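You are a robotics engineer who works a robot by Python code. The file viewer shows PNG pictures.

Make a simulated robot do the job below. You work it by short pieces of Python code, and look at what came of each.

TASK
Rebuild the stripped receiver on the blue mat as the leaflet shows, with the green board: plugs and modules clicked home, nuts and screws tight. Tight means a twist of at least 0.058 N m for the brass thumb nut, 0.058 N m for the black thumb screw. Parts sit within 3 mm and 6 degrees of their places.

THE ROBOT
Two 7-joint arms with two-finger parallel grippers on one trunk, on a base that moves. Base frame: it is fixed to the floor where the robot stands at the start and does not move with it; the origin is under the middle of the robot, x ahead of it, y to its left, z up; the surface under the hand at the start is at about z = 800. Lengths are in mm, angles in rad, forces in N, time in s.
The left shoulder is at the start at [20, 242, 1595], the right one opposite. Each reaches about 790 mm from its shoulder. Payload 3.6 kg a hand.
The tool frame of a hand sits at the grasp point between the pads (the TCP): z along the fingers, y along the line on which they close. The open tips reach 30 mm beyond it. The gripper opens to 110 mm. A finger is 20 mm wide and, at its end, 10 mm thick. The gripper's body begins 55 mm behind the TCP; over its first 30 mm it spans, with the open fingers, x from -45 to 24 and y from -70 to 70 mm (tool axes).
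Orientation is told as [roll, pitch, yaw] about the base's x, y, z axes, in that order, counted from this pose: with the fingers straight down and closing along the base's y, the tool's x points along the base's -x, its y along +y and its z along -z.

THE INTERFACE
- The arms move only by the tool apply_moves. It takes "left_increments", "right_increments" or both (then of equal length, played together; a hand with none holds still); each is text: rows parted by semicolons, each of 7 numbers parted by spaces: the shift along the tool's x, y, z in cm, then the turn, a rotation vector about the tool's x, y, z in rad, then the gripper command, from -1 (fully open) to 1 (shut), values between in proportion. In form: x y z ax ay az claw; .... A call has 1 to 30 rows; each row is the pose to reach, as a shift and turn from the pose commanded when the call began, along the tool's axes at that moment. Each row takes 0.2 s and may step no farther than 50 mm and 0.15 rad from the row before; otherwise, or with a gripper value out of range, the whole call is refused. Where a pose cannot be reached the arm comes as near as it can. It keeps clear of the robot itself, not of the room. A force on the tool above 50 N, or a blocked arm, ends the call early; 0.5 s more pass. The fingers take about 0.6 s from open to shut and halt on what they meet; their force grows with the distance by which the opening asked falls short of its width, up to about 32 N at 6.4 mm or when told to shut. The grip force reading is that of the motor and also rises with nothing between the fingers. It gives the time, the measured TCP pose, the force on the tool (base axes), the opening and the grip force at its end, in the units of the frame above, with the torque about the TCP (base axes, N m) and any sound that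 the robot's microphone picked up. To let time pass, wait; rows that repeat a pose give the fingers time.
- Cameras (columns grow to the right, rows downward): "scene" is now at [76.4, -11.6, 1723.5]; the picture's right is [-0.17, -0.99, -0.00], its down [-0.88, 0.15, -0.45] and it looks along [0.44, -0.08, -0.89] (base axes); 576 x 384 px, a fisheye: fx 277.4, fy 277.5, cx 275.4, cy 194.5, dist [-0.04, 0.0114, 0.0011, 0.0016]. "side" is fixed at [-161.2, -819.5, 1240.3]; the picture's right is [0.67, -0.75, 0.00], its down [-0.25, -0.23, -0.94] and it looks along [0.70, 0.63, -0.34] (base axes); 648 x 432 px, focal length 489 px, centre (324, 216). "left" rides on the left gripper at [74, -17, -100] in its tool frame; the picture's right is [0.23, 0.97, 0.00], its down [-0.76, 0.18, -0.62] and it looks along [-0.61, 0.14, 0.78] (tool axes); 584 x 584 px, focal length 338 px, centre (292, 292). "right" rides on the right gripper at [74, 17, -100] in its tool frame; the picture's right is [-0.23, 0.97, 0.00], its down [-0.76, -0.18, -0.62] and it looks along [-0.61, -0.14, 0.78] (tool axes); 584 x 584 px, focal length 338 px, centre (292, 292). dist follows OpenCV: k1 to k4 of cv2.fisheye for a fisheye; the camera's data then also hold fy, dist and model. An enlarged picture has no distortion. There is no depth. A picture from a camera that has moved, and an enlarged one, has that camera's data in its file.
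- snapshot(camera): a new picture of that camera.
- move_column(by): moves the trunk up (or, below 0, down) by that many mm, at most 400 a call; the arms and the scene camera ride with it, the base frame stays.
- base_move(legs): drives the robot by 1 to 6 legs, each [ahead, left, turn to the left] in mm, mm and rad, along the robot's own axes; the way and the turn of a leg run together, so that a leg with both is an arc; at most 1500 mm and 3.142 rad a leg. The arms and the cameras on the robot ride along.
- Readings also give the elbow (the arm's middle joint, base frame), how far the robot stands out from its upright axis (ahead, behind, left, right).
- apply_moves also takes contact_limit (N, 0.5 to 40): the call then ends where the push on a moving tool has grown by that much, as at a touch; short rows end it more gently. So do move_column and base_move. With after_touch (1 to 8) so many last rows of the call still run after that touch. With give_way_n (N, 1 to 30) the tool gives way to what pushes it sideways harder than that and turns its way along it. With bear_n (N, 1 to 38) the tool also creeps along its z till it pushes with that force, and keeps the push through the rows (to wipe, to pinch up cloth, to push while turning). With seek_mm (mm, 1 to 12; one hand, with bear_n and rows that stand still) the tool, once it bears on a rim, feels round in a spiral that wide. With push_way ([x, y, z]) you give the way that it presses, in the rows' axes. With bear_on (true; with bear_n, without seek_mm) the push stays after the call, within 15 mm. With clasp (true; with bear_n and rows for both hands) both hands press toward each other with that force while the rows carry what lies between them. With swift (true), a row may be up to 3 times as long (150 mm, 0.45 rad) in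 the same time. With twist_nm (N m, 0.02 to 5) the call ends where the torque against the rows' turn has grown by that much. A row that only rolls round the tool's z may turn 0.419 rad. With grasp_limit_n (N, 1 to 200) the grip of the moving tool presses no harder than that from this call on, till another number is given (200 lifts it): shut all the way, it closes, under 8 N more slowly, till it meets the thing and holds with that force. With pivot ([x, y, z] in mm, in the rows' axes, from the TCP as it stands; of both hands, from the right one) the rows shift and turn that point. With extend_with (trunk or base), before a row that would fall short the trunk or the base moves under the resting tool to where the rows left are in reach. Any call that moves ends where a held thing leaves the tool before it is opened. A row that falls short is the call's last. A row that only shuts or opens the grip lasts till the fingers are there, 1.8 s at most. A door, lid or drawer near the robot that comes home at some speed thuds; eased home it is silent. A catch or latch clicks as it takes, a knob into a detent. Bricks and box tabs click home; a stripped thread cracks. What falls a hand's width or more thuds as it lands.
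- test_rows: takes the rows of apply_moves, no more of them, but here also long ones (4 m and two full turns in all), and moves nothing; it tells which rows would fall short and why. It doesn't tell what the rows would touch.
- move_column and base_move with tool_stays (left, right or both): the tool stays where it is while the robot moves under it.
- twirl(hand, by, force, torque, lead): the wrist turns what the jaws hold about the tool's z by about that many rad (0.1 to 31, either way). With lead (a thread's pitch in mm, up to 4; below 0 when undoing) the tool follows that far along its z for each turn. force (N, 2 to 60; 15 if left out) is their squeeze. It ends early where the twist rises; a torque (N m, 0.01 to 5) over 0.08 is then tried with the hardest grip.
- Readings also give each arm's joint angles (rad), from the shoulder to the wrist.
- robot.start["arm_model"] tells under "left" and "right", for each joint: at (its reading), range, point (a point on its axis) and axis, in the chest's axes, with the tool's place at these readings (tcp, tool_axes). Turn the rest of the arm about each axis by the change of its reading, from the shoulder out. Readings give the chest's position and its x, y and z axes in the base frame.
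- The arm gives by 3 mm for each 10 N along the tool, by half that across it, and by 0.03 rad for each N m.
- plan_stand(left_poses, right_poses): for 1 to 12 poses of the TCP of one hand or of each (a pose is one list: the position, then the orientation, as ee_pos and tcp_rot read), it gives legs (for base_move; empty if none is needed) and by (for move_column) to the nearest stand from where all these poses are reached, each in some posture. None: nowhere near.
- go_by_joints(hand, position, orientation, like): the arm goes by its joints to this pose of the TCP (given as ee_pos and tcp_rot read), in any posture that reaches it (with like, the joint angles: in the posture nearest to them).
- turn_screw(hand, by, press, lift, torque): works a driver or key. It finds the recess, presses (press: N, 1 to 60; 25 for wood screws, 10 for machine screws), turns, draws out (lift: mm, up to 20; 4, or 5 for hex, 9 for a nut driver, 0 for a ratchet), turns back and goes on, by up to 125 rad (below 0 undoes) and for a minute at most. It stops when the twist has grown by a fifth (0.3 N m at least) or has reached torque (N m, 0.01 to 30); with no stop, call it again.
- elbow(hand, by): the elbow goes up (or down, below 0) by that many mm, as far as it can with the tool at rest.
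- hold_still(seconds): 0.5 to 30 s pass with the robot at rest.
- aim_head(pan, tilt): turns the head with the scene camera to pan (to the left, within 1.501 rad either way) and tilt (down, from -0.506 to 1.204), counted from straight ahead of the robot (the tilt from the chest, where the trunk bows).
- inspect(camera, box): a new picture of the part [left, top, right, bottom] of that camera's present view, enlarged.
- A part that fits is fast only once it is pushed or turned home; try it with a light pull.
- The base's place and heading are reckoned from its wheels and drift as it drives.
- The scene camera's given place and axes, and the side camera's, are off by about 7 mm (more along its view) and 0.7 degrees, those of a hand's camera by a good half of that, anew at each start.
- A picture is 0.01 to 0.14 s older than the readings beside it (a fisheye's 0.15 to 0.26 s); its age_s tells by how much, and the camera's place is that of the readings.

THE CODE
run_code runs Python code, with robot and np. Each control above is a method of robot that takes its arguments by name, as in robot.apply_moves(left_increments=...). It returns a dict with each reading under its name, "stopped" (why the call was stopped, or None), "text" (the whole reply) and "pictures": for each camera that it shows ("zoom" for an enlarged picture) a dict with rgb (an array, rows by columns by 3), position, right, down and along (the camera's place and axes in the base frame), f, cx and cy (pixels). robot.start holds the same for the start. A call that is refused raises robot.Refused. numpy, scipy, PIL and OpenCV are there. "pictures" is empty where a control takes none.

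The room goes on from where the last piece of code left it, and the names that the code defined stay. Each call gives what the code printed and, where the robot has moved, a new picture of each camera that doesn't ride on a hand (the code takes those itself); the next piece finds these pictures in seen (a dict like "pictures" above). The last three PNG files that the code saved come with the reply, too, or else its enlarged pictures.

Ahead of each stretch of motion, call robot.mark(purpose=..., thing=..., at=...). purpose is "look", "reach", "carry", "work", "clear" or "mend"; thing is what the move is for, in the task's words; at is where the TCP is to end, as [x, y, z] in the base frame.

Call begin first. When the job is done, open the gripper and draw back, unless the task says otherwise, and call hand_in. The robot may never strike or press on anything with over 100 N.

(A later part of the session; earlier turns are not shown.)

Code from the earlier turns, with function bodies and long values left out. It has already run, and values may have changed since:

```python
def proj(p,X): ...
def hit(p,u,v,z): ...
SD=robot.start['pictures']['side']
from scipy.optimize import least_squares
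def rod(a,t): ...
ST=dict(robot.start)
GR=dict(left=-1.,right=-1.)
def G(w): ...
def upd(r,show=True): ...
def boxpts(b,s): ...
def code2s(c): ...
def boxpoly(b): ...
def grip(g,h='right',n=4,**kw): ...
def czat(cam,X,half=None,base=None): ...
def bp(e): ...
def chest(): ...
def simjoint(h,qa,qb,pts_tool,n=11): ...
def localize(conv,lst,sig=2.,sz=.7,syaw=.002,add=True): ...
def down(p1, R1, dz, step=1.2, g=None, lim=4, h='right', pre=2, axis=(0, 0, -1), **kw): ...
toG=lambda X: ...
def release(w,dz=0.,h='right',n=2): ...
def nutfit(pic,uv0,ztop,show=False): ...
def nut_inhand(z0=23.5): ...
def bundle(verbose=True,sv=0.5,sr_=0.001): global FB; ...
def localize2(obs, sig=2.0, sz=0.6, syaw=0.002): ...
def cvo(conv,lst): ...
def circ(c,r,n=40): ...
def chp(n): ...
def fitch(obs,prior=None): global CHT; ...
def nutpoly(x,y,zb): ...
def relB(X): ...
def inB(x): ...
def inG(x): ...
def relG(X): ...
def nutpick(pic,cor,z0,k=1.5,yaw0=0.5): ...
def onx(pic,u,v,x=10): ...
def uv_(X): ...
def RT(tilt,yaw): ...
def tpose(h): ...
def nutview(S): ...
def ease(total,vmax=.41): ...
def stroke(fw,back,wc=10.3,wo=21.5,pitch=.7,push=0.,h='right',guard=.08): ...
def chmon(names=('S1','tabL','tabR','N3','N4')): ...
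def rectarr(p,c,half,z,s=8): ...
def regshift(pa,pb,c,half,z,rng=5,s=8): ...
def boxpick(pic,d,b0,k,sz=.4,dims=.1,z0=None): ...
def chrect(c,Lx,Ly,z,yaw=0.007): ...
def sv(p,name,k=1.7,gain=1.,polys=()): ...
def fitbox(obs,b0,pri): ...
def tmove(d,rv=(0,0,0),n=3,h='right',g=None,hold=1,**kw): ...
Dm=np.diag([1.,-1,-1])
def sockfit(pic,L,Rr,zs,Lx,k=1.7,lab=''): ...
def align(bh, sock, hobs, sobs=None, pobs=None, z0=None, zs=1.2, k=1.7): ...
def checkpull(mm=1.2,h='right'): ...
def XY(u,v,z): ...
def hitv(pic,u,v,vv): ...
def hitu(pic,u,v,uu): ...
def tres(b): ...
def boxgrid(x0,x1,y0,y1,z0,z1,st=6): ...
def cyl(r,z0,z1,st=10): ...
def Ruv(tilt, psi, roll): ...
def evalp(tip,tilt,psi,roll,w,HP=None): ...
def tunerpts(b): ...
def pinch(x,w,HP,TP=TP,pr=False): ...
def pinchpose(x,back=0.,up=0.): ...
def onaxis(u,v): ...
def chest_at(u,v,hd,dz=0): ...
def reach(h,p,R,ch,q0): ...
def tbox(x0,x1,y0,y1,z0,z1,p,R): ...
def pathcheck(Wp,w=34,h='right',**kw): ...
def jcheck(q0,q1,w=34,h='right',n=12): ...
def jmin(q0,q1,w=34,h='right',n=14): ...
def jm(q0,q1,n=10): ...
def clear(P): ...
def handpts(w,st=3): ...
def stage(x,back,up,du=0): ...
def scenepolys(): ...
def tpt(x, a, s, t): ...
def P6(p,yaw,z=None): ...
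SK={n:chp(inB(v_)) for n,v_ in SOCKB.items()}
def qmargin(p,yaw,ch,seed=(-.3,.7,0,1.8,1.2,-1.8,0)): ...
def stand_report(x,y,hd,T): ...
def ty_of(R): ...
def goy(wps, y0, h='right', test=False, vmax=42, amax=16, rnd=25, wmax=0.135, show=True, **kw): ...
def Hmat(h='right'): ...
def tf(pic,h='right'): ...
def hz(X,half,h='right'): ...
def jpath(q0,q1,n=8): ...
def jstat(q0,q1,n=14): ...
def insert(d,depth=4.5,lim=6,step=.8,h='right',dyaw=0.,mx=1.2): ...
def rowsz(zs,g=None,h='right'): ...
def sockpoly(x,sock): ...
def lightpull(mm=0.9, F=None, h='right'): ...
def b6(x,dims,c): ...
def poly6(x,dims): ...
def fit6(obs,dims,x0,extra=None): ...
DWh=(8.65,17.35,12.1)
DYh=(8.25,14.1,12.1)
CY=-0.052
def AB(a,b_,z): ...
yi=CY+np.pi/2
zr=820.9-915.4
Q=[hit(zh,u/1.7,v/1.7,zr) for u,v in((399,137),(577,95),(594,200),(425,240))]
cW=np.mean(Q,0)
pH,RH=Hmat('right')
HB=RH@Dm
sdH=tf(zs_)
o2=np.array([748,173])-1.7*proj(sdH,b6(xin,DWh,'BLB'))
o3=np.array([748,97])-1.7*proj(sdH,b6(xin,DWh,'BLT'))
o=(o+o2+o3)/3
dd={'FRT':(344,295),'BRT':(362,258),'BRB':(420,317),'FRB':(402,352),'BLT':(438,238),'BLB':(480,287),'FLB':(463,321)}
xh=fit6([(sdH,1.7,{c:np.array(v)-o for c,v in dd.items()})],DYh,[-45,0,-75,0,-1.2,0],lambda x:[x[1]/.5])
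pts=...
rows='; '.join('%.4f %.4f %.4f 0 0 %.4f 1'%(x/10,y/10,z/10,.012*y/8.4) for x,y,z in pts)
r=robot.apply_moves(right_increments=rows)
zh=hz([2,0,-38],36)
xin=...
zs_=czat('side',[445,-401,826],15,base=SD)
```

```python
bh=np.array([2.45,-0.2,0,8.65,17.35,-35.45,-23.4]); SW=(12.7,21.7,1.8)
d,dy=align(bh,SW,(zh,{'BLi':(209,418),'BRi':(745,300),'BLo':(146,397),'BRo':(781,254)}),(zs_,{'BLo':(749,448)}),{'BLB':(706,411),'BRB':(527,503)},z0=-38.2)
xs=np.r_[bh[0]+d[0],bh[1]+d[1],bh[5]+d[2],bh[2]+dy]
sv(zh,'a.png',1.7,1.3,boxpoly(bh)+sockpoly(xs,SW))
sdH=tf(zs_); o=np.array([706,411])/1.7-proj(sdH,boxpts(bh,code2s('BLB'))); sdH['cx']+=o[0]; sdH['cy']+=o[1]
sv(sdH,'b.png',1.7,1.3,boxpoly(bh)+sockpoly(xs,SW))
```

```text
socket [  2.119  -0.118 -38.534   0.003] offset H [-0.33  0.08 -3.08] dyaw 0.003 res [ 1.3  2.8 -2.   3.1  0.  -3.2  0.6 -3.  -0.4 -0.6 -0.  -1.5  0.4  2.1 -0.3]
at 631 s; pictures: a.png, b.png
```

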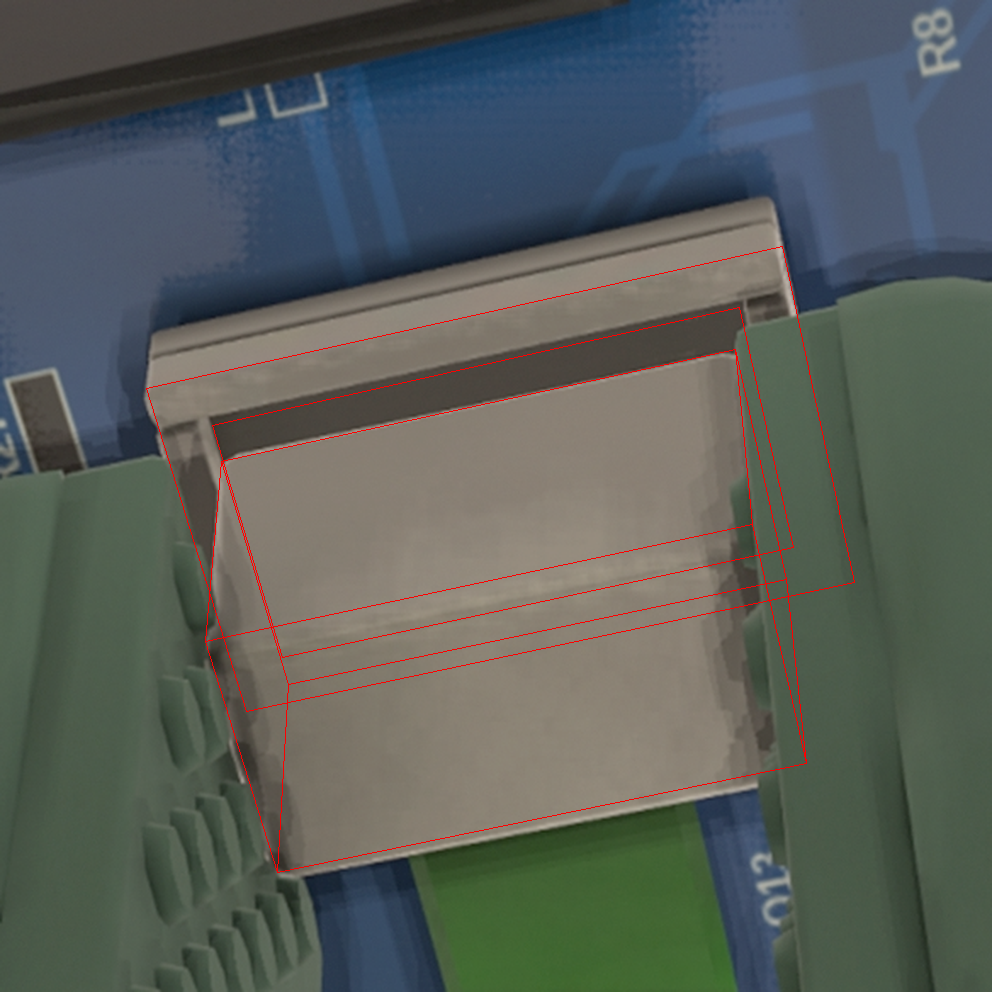

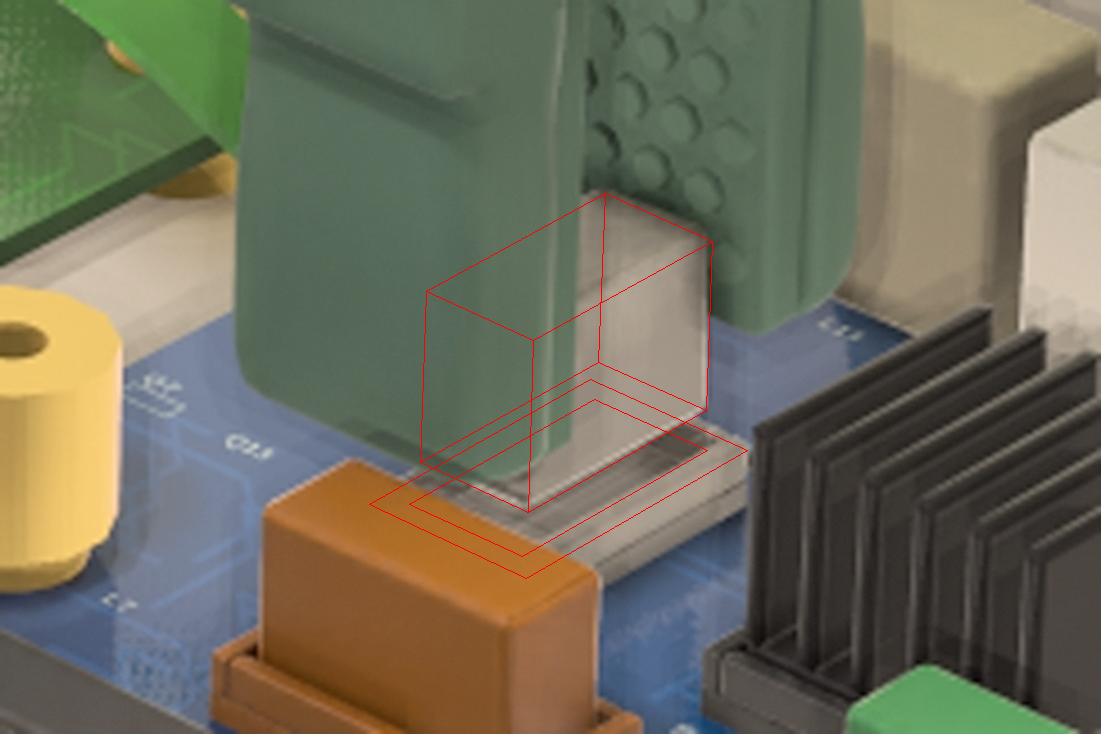

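```python
robot.mark(purpose='work',thing='white plug',at=[443.4,-400.9,853.5])
r=insert(np.array([0.0,0.05,-2.8]),lim=10)
if 'snap' in r['text']: r=lightpull(0.8)
zs_=czat('side',[448,-360,828],38,base=SD); sv(zs_,'b.png',1.7,1.3)
zh=hz([2,0,-34],50); sv(zh,'a.png',1.7,1.3)
```

```text
t 633.5 stop=stopped in row 13 (right hand): the force on the tool changed by as much as was asked; the commanded pose now lies on the row's line, as far along as the tool got
 r p[443.3, -400.0, 854.2] r[-0.004, -0.003, 1.509] F[-0.9, -0.5, 2.4] T[-0.02, 0.04, 0.04] w16.9 g31.7 q[-0.27  1.06 -0.5   2.24  1.09 -1.57  0.04]
right joints allow a turn about the tool's z of: [3.665, -3.142] | heard: snap | stopped in row 13 (right hand): the force on the tool changed by as much as was asked; the commanded pose now lies on the row's line, as far along as the tool got
  moved [-0.39  1.71 -5.36]
t 634.6 stop=None
 r p[443.3, -400.0, 854.3] r[-0.004, -0.004, 1.509] F[-0.1, -0.2, -2.1] T[0.0, 0.03, -0.01] w16.9 g31.8 q[-0.27  1.06 -0.5   2.24  1.09 -1.57  0.04]
right joints allow a turn about the tool's z of: [3.665, -3.142]
  mean force [-1.03, 0.07, -2.23]
at 635 s; pictures: scene, side, b.png, a.png
```

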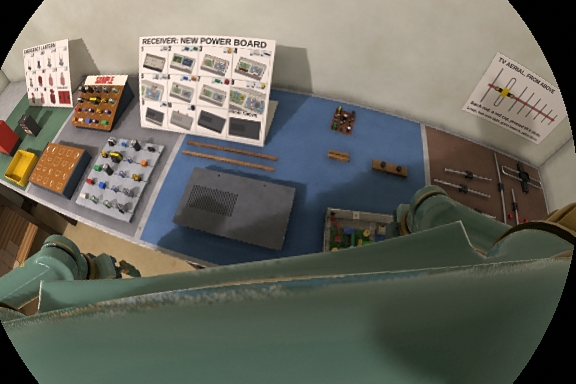

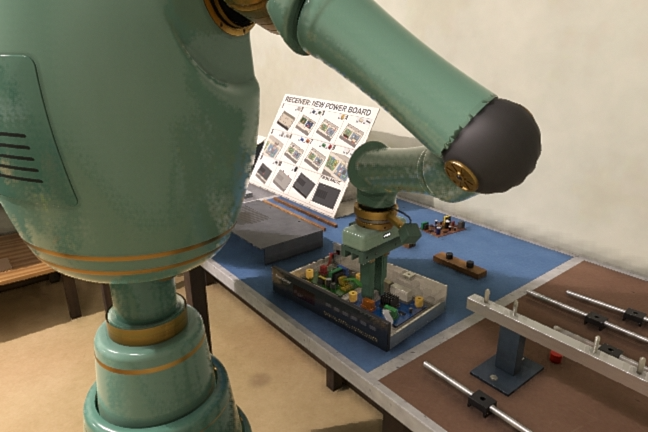

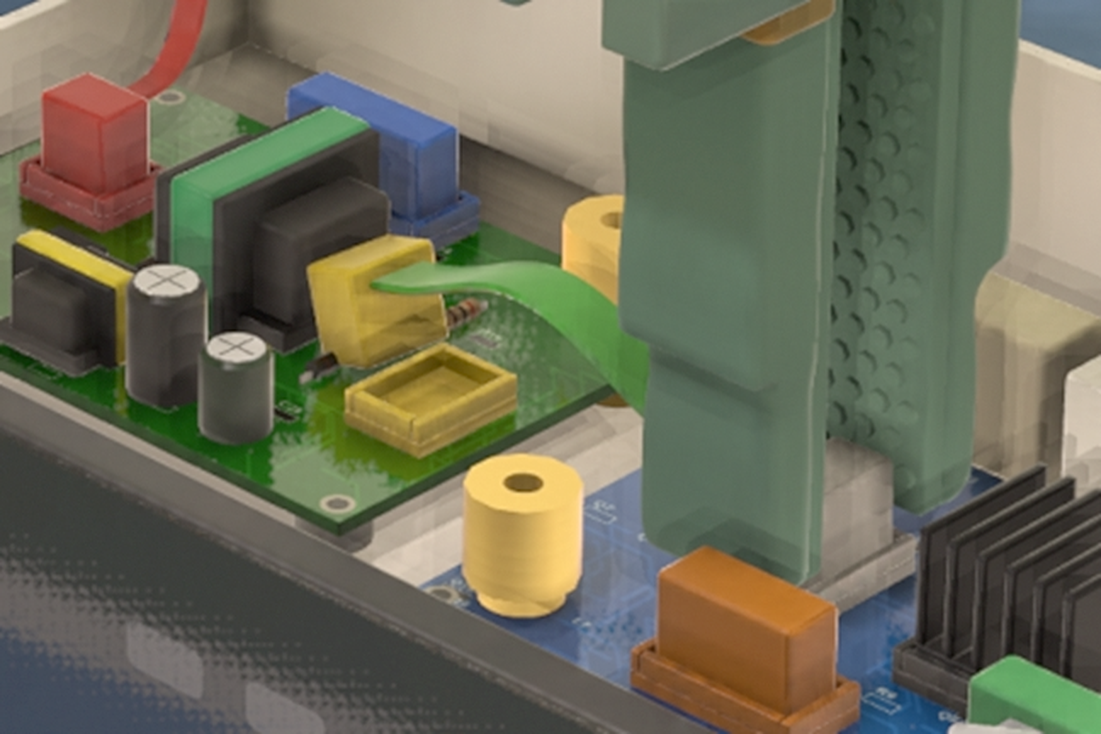

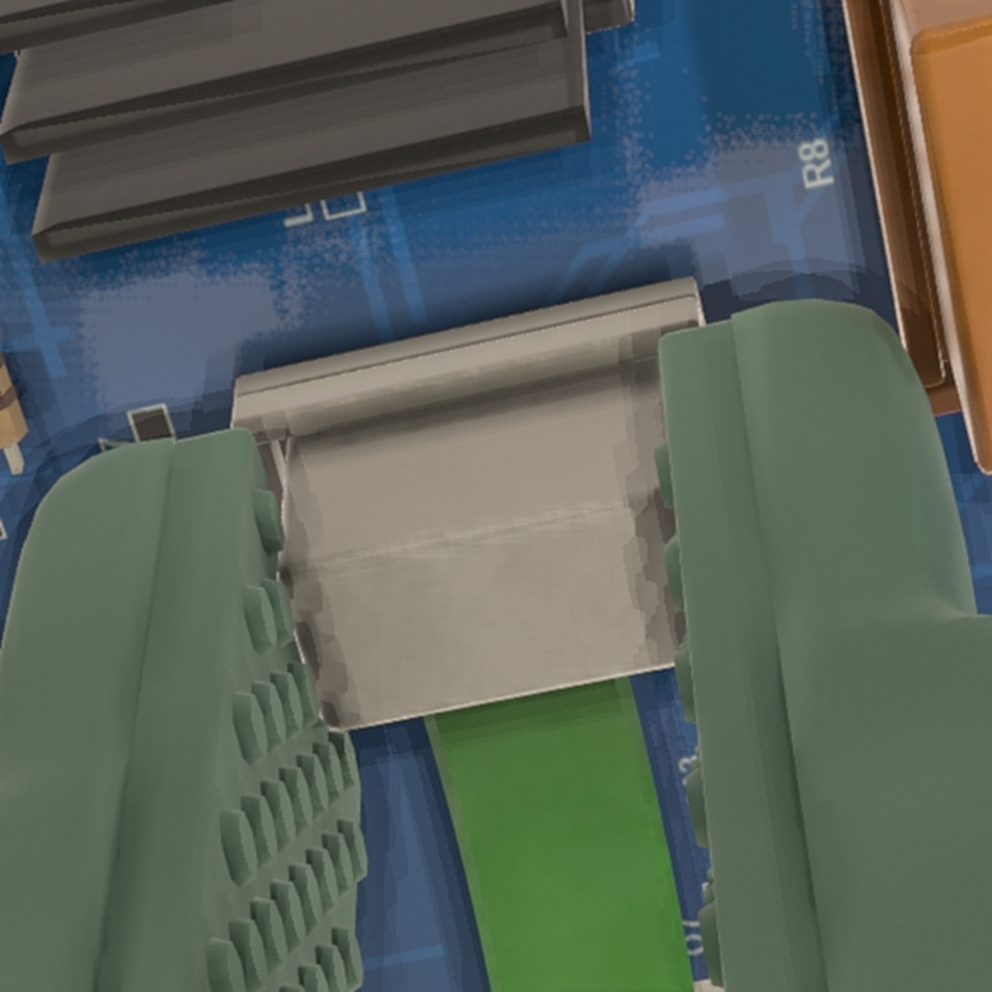

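```python
def toframe(pic,o,M):
    q=dict(pic); q['position']=M.T@(np.asarray(pic['position'])-o)
    for k_ in('right','down','along'): q[k_]=M.T@np.asarray(pic[k_])
    return q
MT=rod([0,0,1],CY-np.pi/2); sT=toframe(zs_,SK['yellow'],MT)
obs={(-6.35,-8.9):(346,393),(6.35,-8.9):(417,426),(6.35,8.9):(517,378),(-6.35,8.9):(446,344)}
oo=[np.array(v)-1.7*proj(sT,np.r_[k_,0.]) for k_,v in obs.items()]; print(np.round(oo,1)); o=np.mean(oo,0); sT['cx']+=o[0]/1.7; sT['cy']+=o[1]/1.7
dd={'FRT':(307,266),'BRT':(349,270),'BRB':(366,368),'FRB':(326,356),'BLT':(430,240),'FLT':(392,234),'BLB':(449,337)}
for zb in(-4.4,-3,-2):
    xy=fit6([(sT,1.7,dd)],DYh,[-16,5,2,0,-.3,0],lambda x:[(b6(x,DYh,'FRB')[2]-zb)/.2,(b6(x,DYh,'FLB')[2]-zb)/.3])
sv(sT,'b.png',1.7,1.3,poly6(xy,DYh))
robot.mark(purpose='clear',thing='white plug',at=[443.8,-400,885])
r=robot.apply_moves(right_increments='0 0 0.05 0 0 0 1; 0 -0.04 0.05 0 0 0 %.4f; 0 -0.04 0.05 0 0 0 %.4f'%(G(20.7),G(20.7))); GR['right']=G(20.7); upd(r)
```

```text
[[5.9 8.6]
 [0.  6.3]
 [3.1 9. ]
 [8.8 9.3]]
  pose [-16.494   8.316   2.527  -0.033  -0.29   -0.108] res [-0.1  0.  -0.1  0.9 -0.5 -1.1 -1.4  1.6  1.9  0.1 -0.2  0.3  0.4 -1.9  0.4 -0.6]
  pose [-14.725   6.358   3.923  -0.034  -0.29   -0.106] res [-0.2 -0.  -0.1  0.9 -0.4 -1.  -1.5  1.7  2.  -0.  -0.2  0.2  0.5 -1.8  0.4 -0.6]
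  pose [-13.461   4.96    4.919  -0.035  -0.29   -0.105] res [-0.2 -0.1 -0.1  0.8 -0.4 -0.9 -1.6  1.8  2.  -0.1 -0.2  0.1  0.6 -1.8  0.4 -0.6]
t 635.3 stop=None
 r p[443.8, -398.9, 853.1] r[-0.003, -0.004, 1.509] F[-1.0, 1.0, -0.2] T[-0.02, 0.03, -0.02] w21.0 g0.1 q[-0.26  1.06 -0.5   2.24  1.09 -1.57  0.04]
right joints allow a turn about the tool's z of: [3.665, -3.142]
at 635 s; pictures: scene, side, b.png
```

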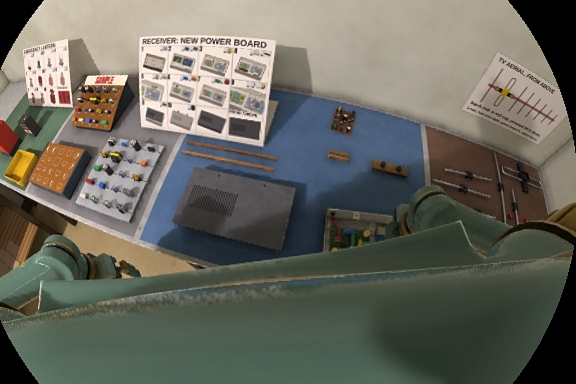

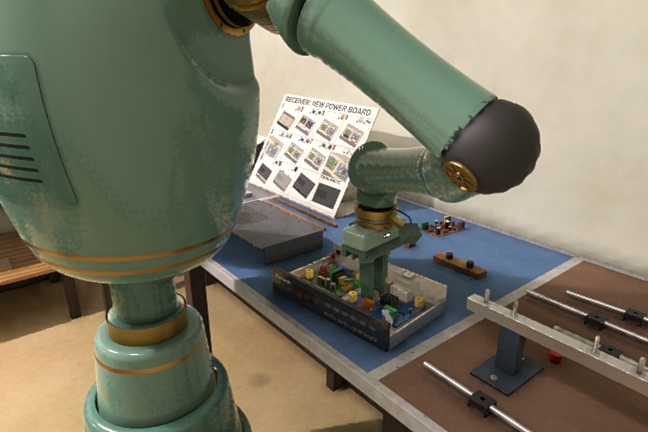

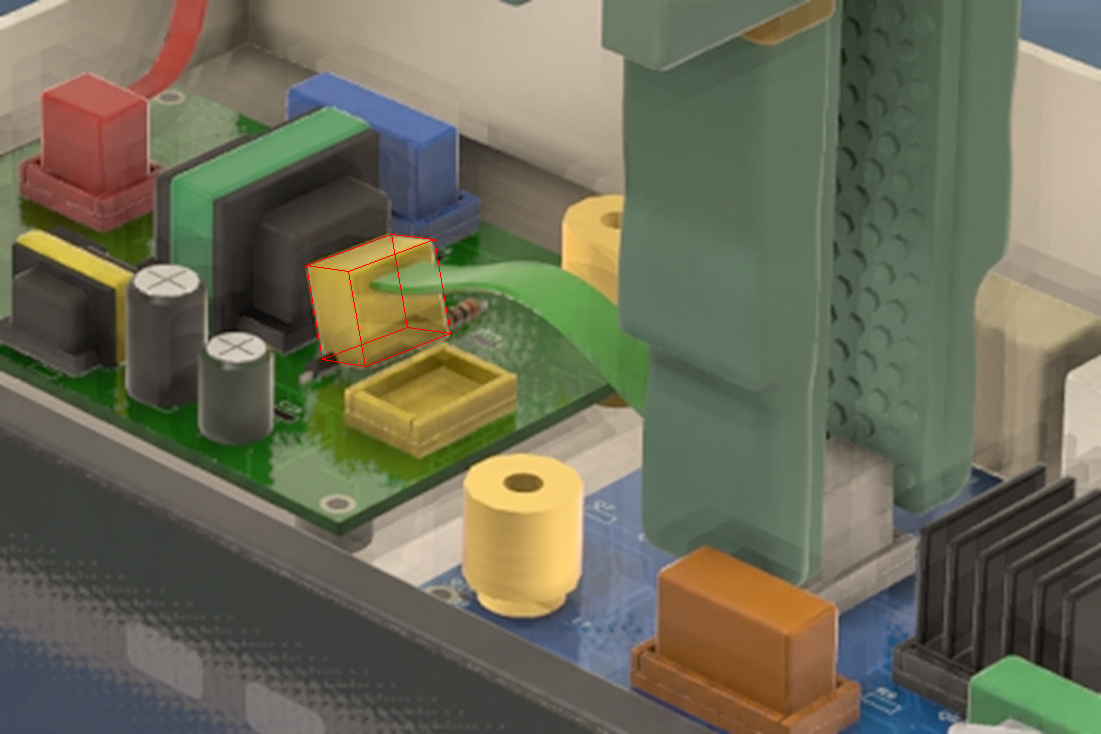

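```python
xy=fit6([(sT,1.7,dd)],DYh,[-16,5,2,0,-.3,0],lambda x:[(b6(x,DYh,'FRB')[2]+4.2)/.2,(b6(x,DYh,'FLB')[2]+4.2)/.3])
p,R=tpose('right'); err=np.array([-0.8,-0.8,0])
yy=yi-0.105; Ry=RT(-0.29,yy); Yc=SK['yellow']+MT@xy[:3]+err
hov=Yc-Ry[:,2]*(29.75+22)+Ry[:,0]*5.3; print(Yc,hov,Ry[:,2])
W=[([p[0],p[1]+2,882],0,1.509,None),(hov+[0,-25,10],-0.2,yy+.03,G(21)),(hov,-0.29,yy,G(21))]
if goy(W,1.509,test=True,rnd=14,vmax=30,amax=12):
    robot.mark(purpose='reach',thing='yellow plug',at=list(hov))
    r=goy(W,1.509,rnd=14,vmax=30,amax=12)
    zs_=czat('side',[452,-335,828],26,base=SD); sv(zs_,'b.png',1.7,1.3)
    zh=hz([-5,0,-52],50); sv(zh,'a.png',1.7,1.3)
```

```text
pose [-16.241   8.036   2.727  -0.034  -0.29   -0.108] res [-0.1  0.  -0.1  0.9 -0.5 -1.1 -1.4  1.6  1.9  0.1 -0.2  0.3  0.4 -1.9  0.4 -0.6]
[ 454.144 -327.25   823.627] [ 455.663 -317.65   874.731] [-0.045 -0.282 -0.958]
6 rows: every row is in reach
t 636.9 stop=None
 r p[456.8, -317.1, 875.7] r[0.003, 0.292, 1.412] F[0.1, -0.1, -0.4] T[-0.02, 0.02, 0.01] w20.6 g0.0 q[ 0.2   0.69 -0.87  2.17  1.54 -2.58  0.87]
right joints allow a turn about the tool's z of: [2.094, -3.84]
  cam-pose [ 457.05 -316.92  875.86] [-0.293  1.413] err [1.39 0.73 1.13]
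at 637 s; pictures: scene, side, b.png, a.png
```

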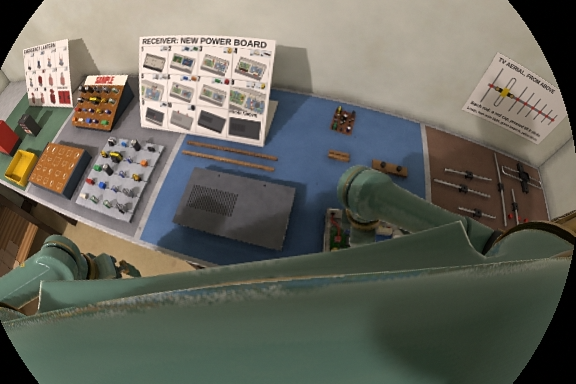

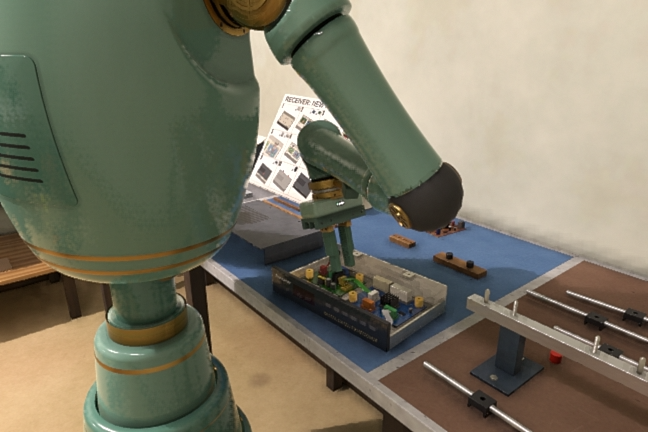

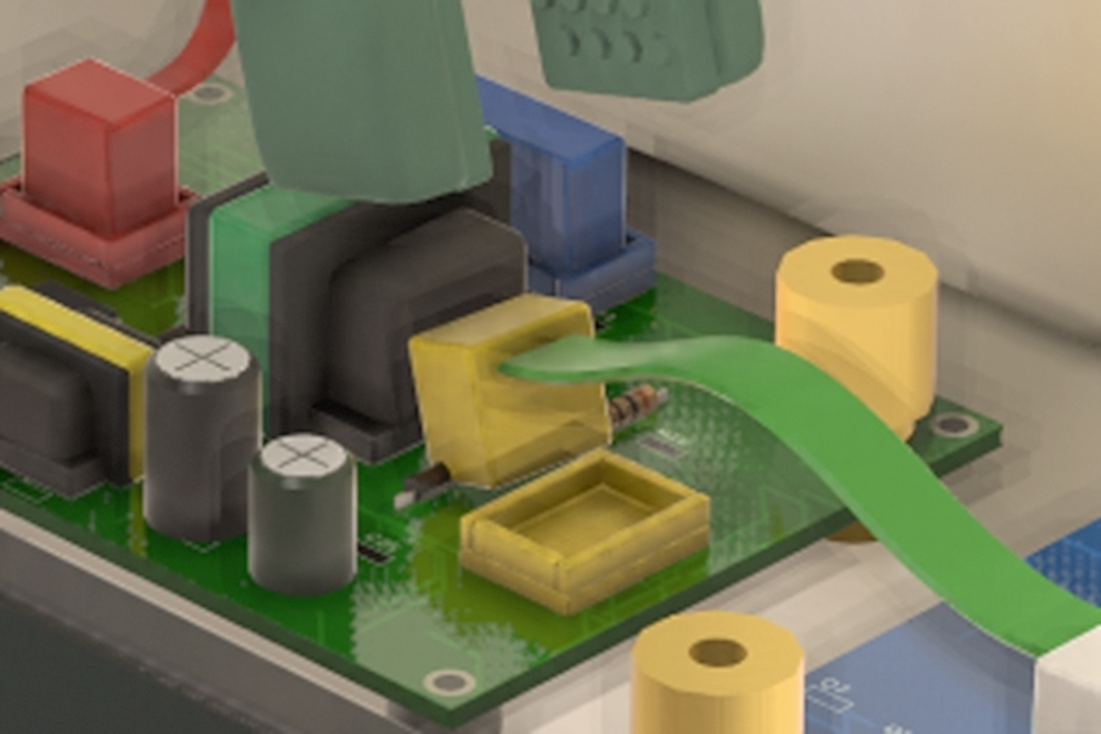

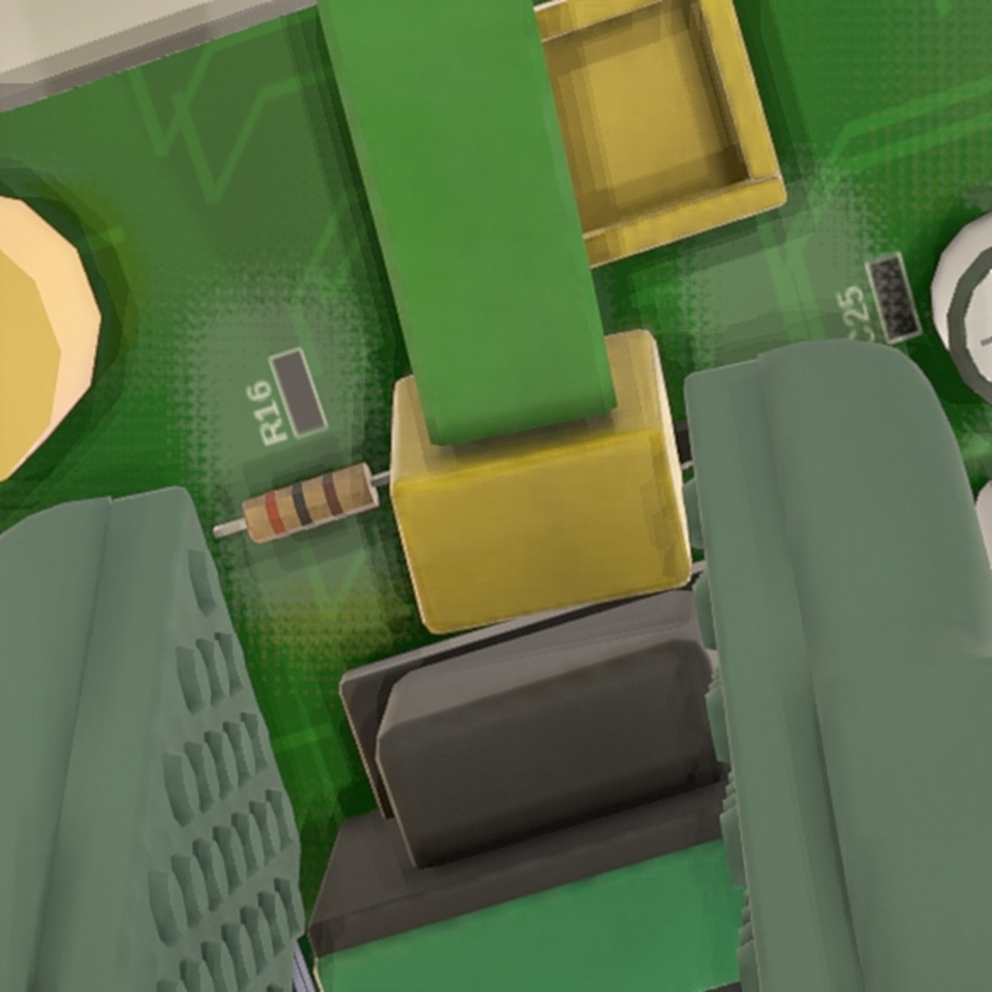

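```python
pH,RH=Hmat('right'); HB=RH@Dm; sdH=tf(zs_); MS=HB.T@MT; up=HB.T@[0,0,1.]
hp={'BLB':(395,380),'BRB':(651,327),'BLT':(391,487),'BRT':(665,430),'FLT':(425,637),'FRT':(693,582)}
sp_={'FRT':(409,339),'BRT':(468,346),'BRB':(491,487),'BLT':(592,304),'BLB':(612,440)}
so={(-6.35,-8.9):(461,520),(6.35,-8.9):(562,566),(6.35,8.9):(709,497),(-6.35,8.9):(606,452)}
s0=HB.T@(SK['yellow']-pH)
def res(x):
    r=[proj(zh,b6(x,DYh,c))-np.array(v)/1.7 for c,v in hp.items()]+[proj(sdH,b6(x,DYh,c))+x[9:11]-np.array(v)/1.7 for c,v in sp_.items()]
    r+=[proj(sdH,x[6:9]+MS@np.r_[k_,0])+x[9:11]-np.array(v)/1.7 for k_,v in so.items()]+[proj(zh,x[6:9]+MS@[-6.35,-8.9,0])-np.array([787,204])/1.7]
    return np.r_[np.concatenate(r)/1.2,up@(x[6:9]-s0)/1.]
s=least_squares(res,np.r_[-5,-3,-52,0,0,0,s0,0,0]); x=s.x; print(x.round(3),s0.round(1),s.fun.round(1))
print('low edge rel rim',[round(float(up@(b6(x,DYh,c)-x[6:9])),2) for c in('FLB','FRB')],'plug in T',(MS.T@(x[:3]-x[6:9])).round(1))
print('coil rear corner H',(x[6:9]+MS@[-23.7,17.7,11]).round(1),'front',(x[6:9]+MS@[-24.2,1.3,10.6]).round(1),'cap',(x[6:9]+MS@[-15.2,-15.2,6.6]).round(1))
sv(zh,'a.png',1.7,1.3,poly6(x,DYh)+[[x[6:9]+MS@[-23.7,17.7,11]],[x[6:9]+MS@[-24.2,1.3,10.6]]])
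```

```text
[ -4.847  -2.187 -53.002  -0.016   0.006  -0.006   9.362  -7.659 -60.507   8.125   4.437] [  9.7  -6.8 -60.4] [-0.8  1.3  2.6  0.5 -2.4  1.1 -0.4  1.3 -0.2 -2.6  0.9 -1.7 -1.   0.6 -0.3  1.6 -0.2 -0.8 -0.3 -0.4  1.1 -1.  -1.  -0.2  4.   2.3  0.8  0.1 -3.1 -2.2  0.4
  0.3 -0.3]
low edge rel rim [-4.0, -3.79] plug in T [-15.1   7.1   3.1]
coil rear corner H [-11.8   7.4 -42.6] front [-10.8  -8.9 -43.4] cap [ -1.7 -24.4 -50.3]
at 637 s; pictures: a.png
```

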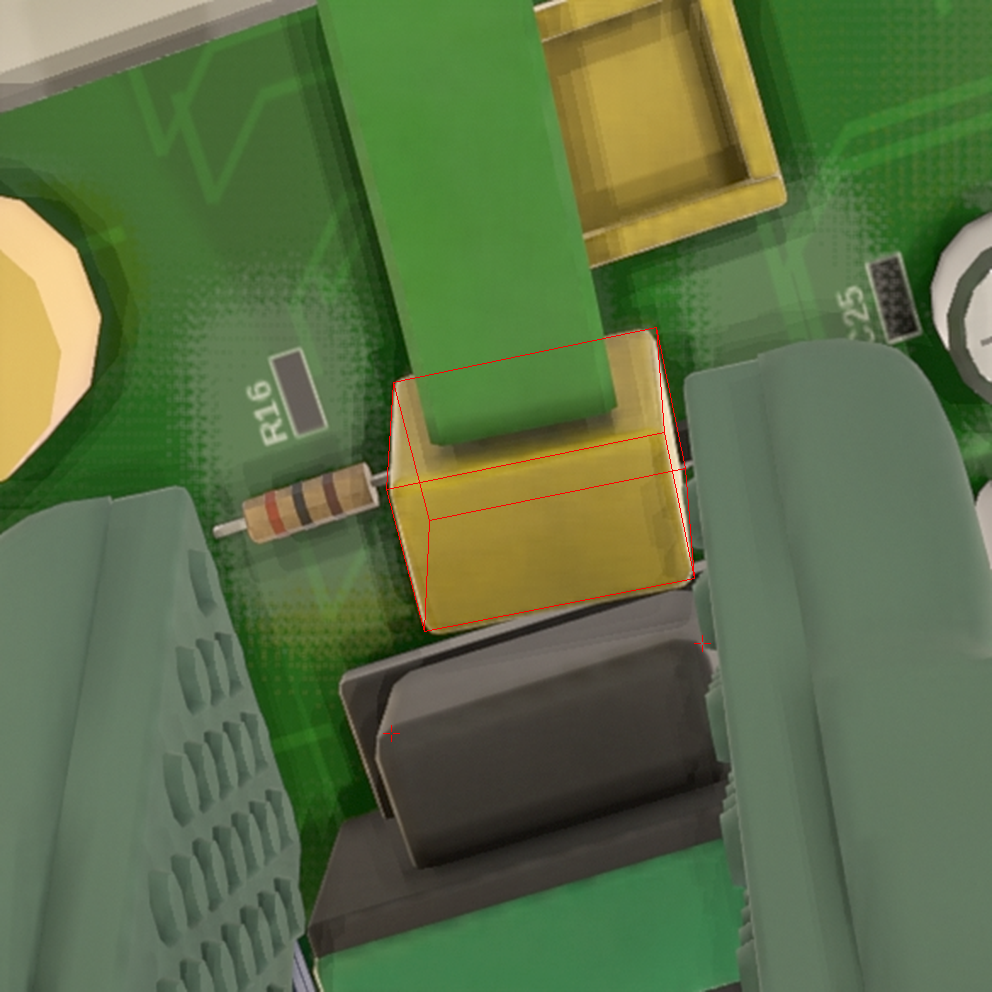

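```python
g=GR['right']
rows='; '.join('%.4f %.4f %.4f 0 0 0 %.4f'%(.13*a,.205*a,z/10,g) for a,z in((.6,2.5),(1,7),(1,12),(1,17),(1,21),(1,23.2),(1,23.2)))
robot.mark(purpose='reach',thing='yellow plug',at=[453.5,-324.5,853.3])
r=robot.apply_moves(right_increments=rows,contact_limit=4); upd(r)
if not r['stopped']: r=grip(1.,n=1)
zs_=czat('side',[452,-335,828],26,base=SD); sv(zs_,'b.png',1.7,1.3)
zh=hz([-5,0,-30],30); sv(zh,'a.png',1.7,1.3)
```

```text
t 638.7 stop=stopped in row 6 (right hand): the force on the tool changed by as much as was asked; the commanded pose now lies on the row's line, as far along as the tool got
 r p[452.5, -325.4, 856.9] r[0.002, 0.29, 1.413] F[0.7, -0.4, 1.4] T[0.02, -0.01, -0.03] w20.9 g0.0 q[ 0.14  0.7  -0.85  2.13  1.4  -2.45  0.74]
right joints allow a turn about the tool's z of: [3.142, -3.84] | stopped in row 6 (right hand): the force on the tool changed by as much as was asked; the commanded pose now lies on the row's line, as far along as the tool got
at 639 s; pictures: scene, side, b.png, a.png
```

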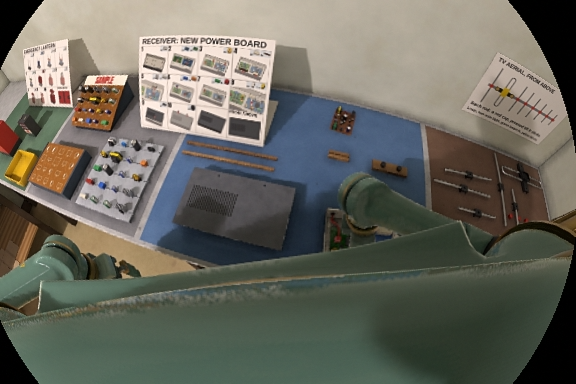

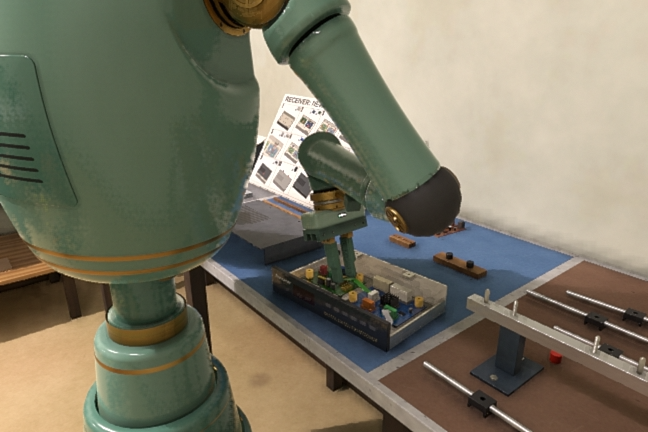

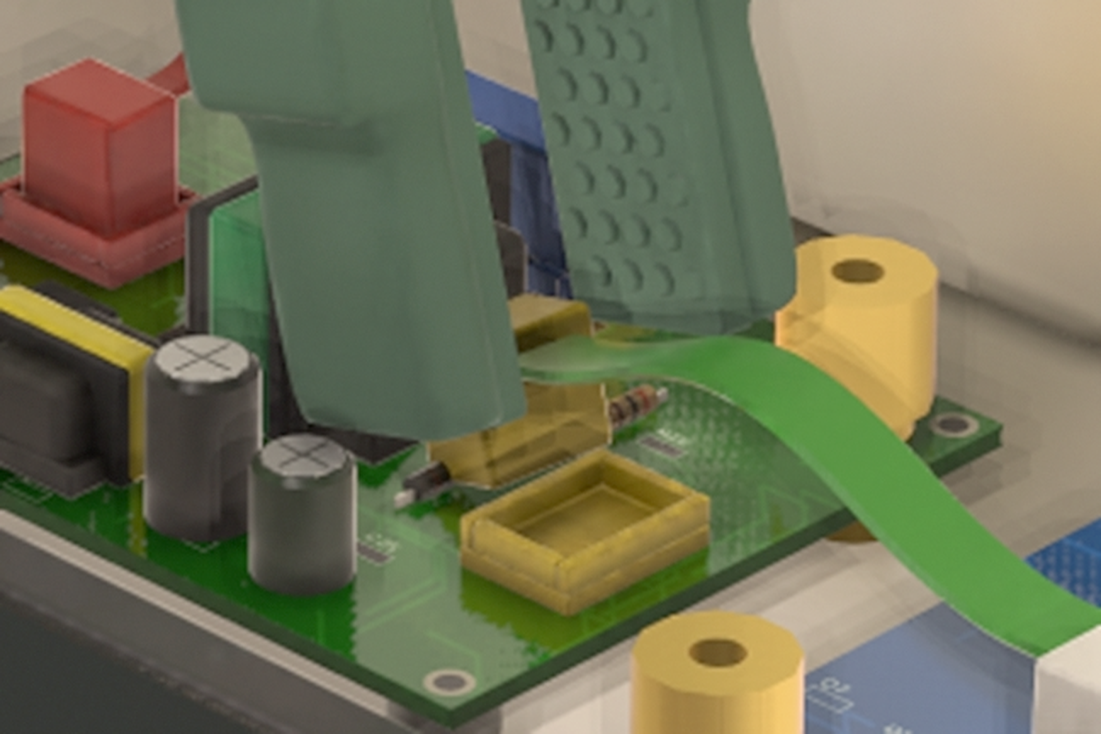

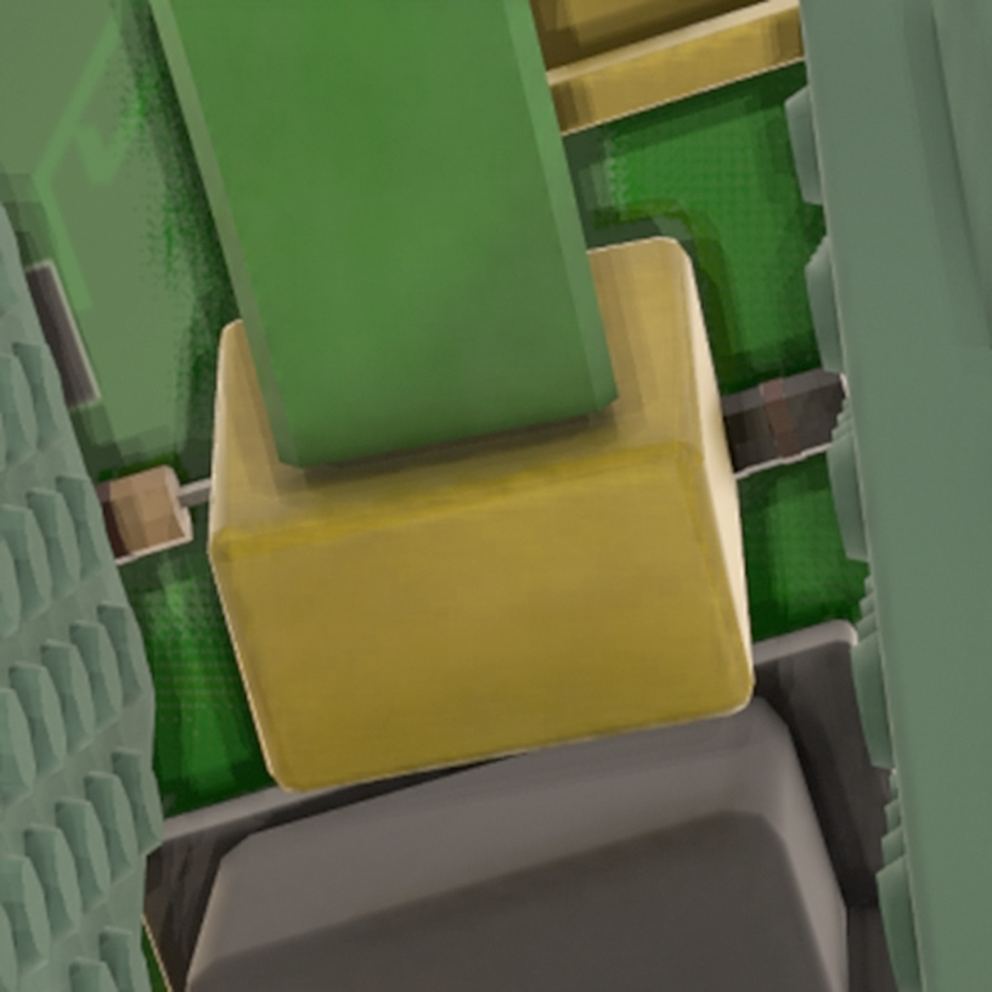

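```python
x2=fit6([(zh,1.7,{'BLB':(220,324),'BRB':(685,232),'BLT':(207,548),'BRT':(703,445),'FLT':(279,797),'FRT':(755,708)})],DYh,[-6,1,-33.5,0,0,0],lambda v:[(v[2]+33.3)/.6,(v[3]+.016)/.01,v[4]/.02])
sh=x2[:3]-x[:3]
print('coil rear',(x[6:9]+MS@[-23.7,17.7,11]+sh).round(1),'front',(x[6:9]+MS@[-24.2,1.3,10.6]+sh).round(1),'cap',(x[6:9]+MS@[-15.2,-15.2,6.6]+sh).round(1),'flange-top box corner',(x[6:9]+MS@[-23.4,-1.4,15.2]+sh).round(1))
print(ST['right_ft_force'],ST['right_torque'])
za=hz([-3,-21,-30],50); sv(za,'a.png',1.7,1.3)
zb=czat('side',[433,-326,828],10,base=SD); sv(zb,'b.png',1.7,1.3)
```

```text
pose [ -7.727   0.978 -33.688  -0.01   -0.005  -0.006] res [-1.4  2.3  2.3  0.9 -2.2  0.8  0.5  3.4 -2.2 -3.1  2.9 -4.4 -0.6  0.6 -0.2]
coil rear [-14.7  10.6 -23.3] front [-13.6  -5.8 -24.1] cap [ -4.6 -21.2 -31. ] flange-top box corner [-11.3  -8.4 -20. ]
[0.7, -0.4, 1.4] [0.02, -0.01, -0.03]
at 639 s; pictures: a.png, b.png
```

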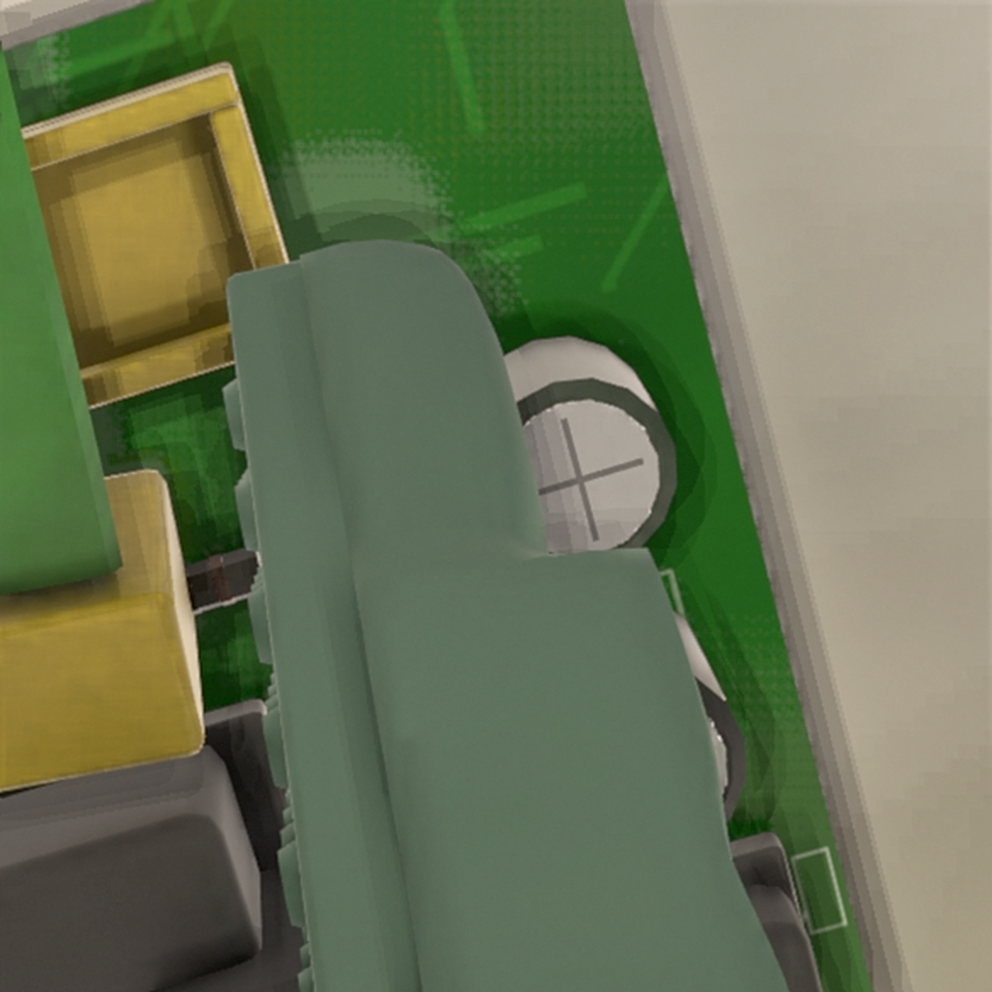

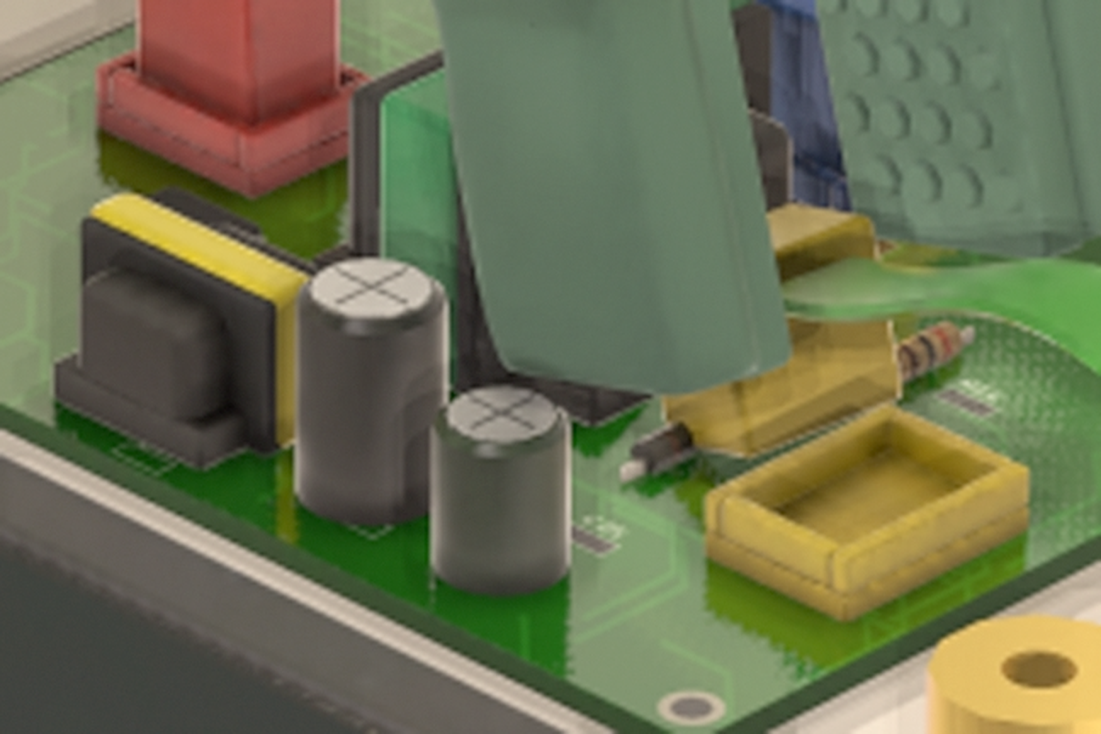

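```python
g=G(17.5)
rows='; '.join('%.4f %.4f %.4f 0 0 0 %.4f'%(x_/10,y_/10,z/10,g) for x_,y_,z in((-.5,-1,-.4),(-1.1,-1.5,-.4),(-1.1,-1.5,1),(-1.1,-1.5,2.8),(-1.1,-1.5,3.9),(-1.1,-1.5,3.9)))
robot.mark(purpose='mend',thing='yellow plug',at=[454,-325.3,853.3])
r=robot.apply_moves(right_increments=rows,contact_limit=4); GR['right']=g; upd(r)
if not r['stopped']: r=grip(1.,n=1)
zs_=czat('side',[452,-335,828],26,base=SD); sv(zs_,'b.png',1.7,1.3)
zh=hz([-5,0,-30],30); sv(zh,'a.png',1.7,1.3)
```

```text
t 640.0 stop=None
 r p[453.1, -324.0, 852.4] r[0.002, 0.292, 1.413] F[0.3, -0.5, 0.1] T[0.03, 0.03, -0.01] w17.8 g0.0 q[ 0.14  0.69 -0.85  2.12  1.37 -2.43  0.72]
right joints allow a turn about the tool's z of: [3.142, -3.84]
t 640.6 stop=None
 r p[453.3, -324.0, 852.2] r[0.004, 0.292, 1.413] F[-0.7, -0.8, 0.1] T[0.01, 0.0, -0.02] w12.7 g31.5 q[ 0.14  0.69 -0.85  2.11  1.37 -2.43  0.72]
right joints allow a turn about the tool's z of: [3.142, -3.84]
at 641 s; pictures: scene, side, b.png, a.png
```

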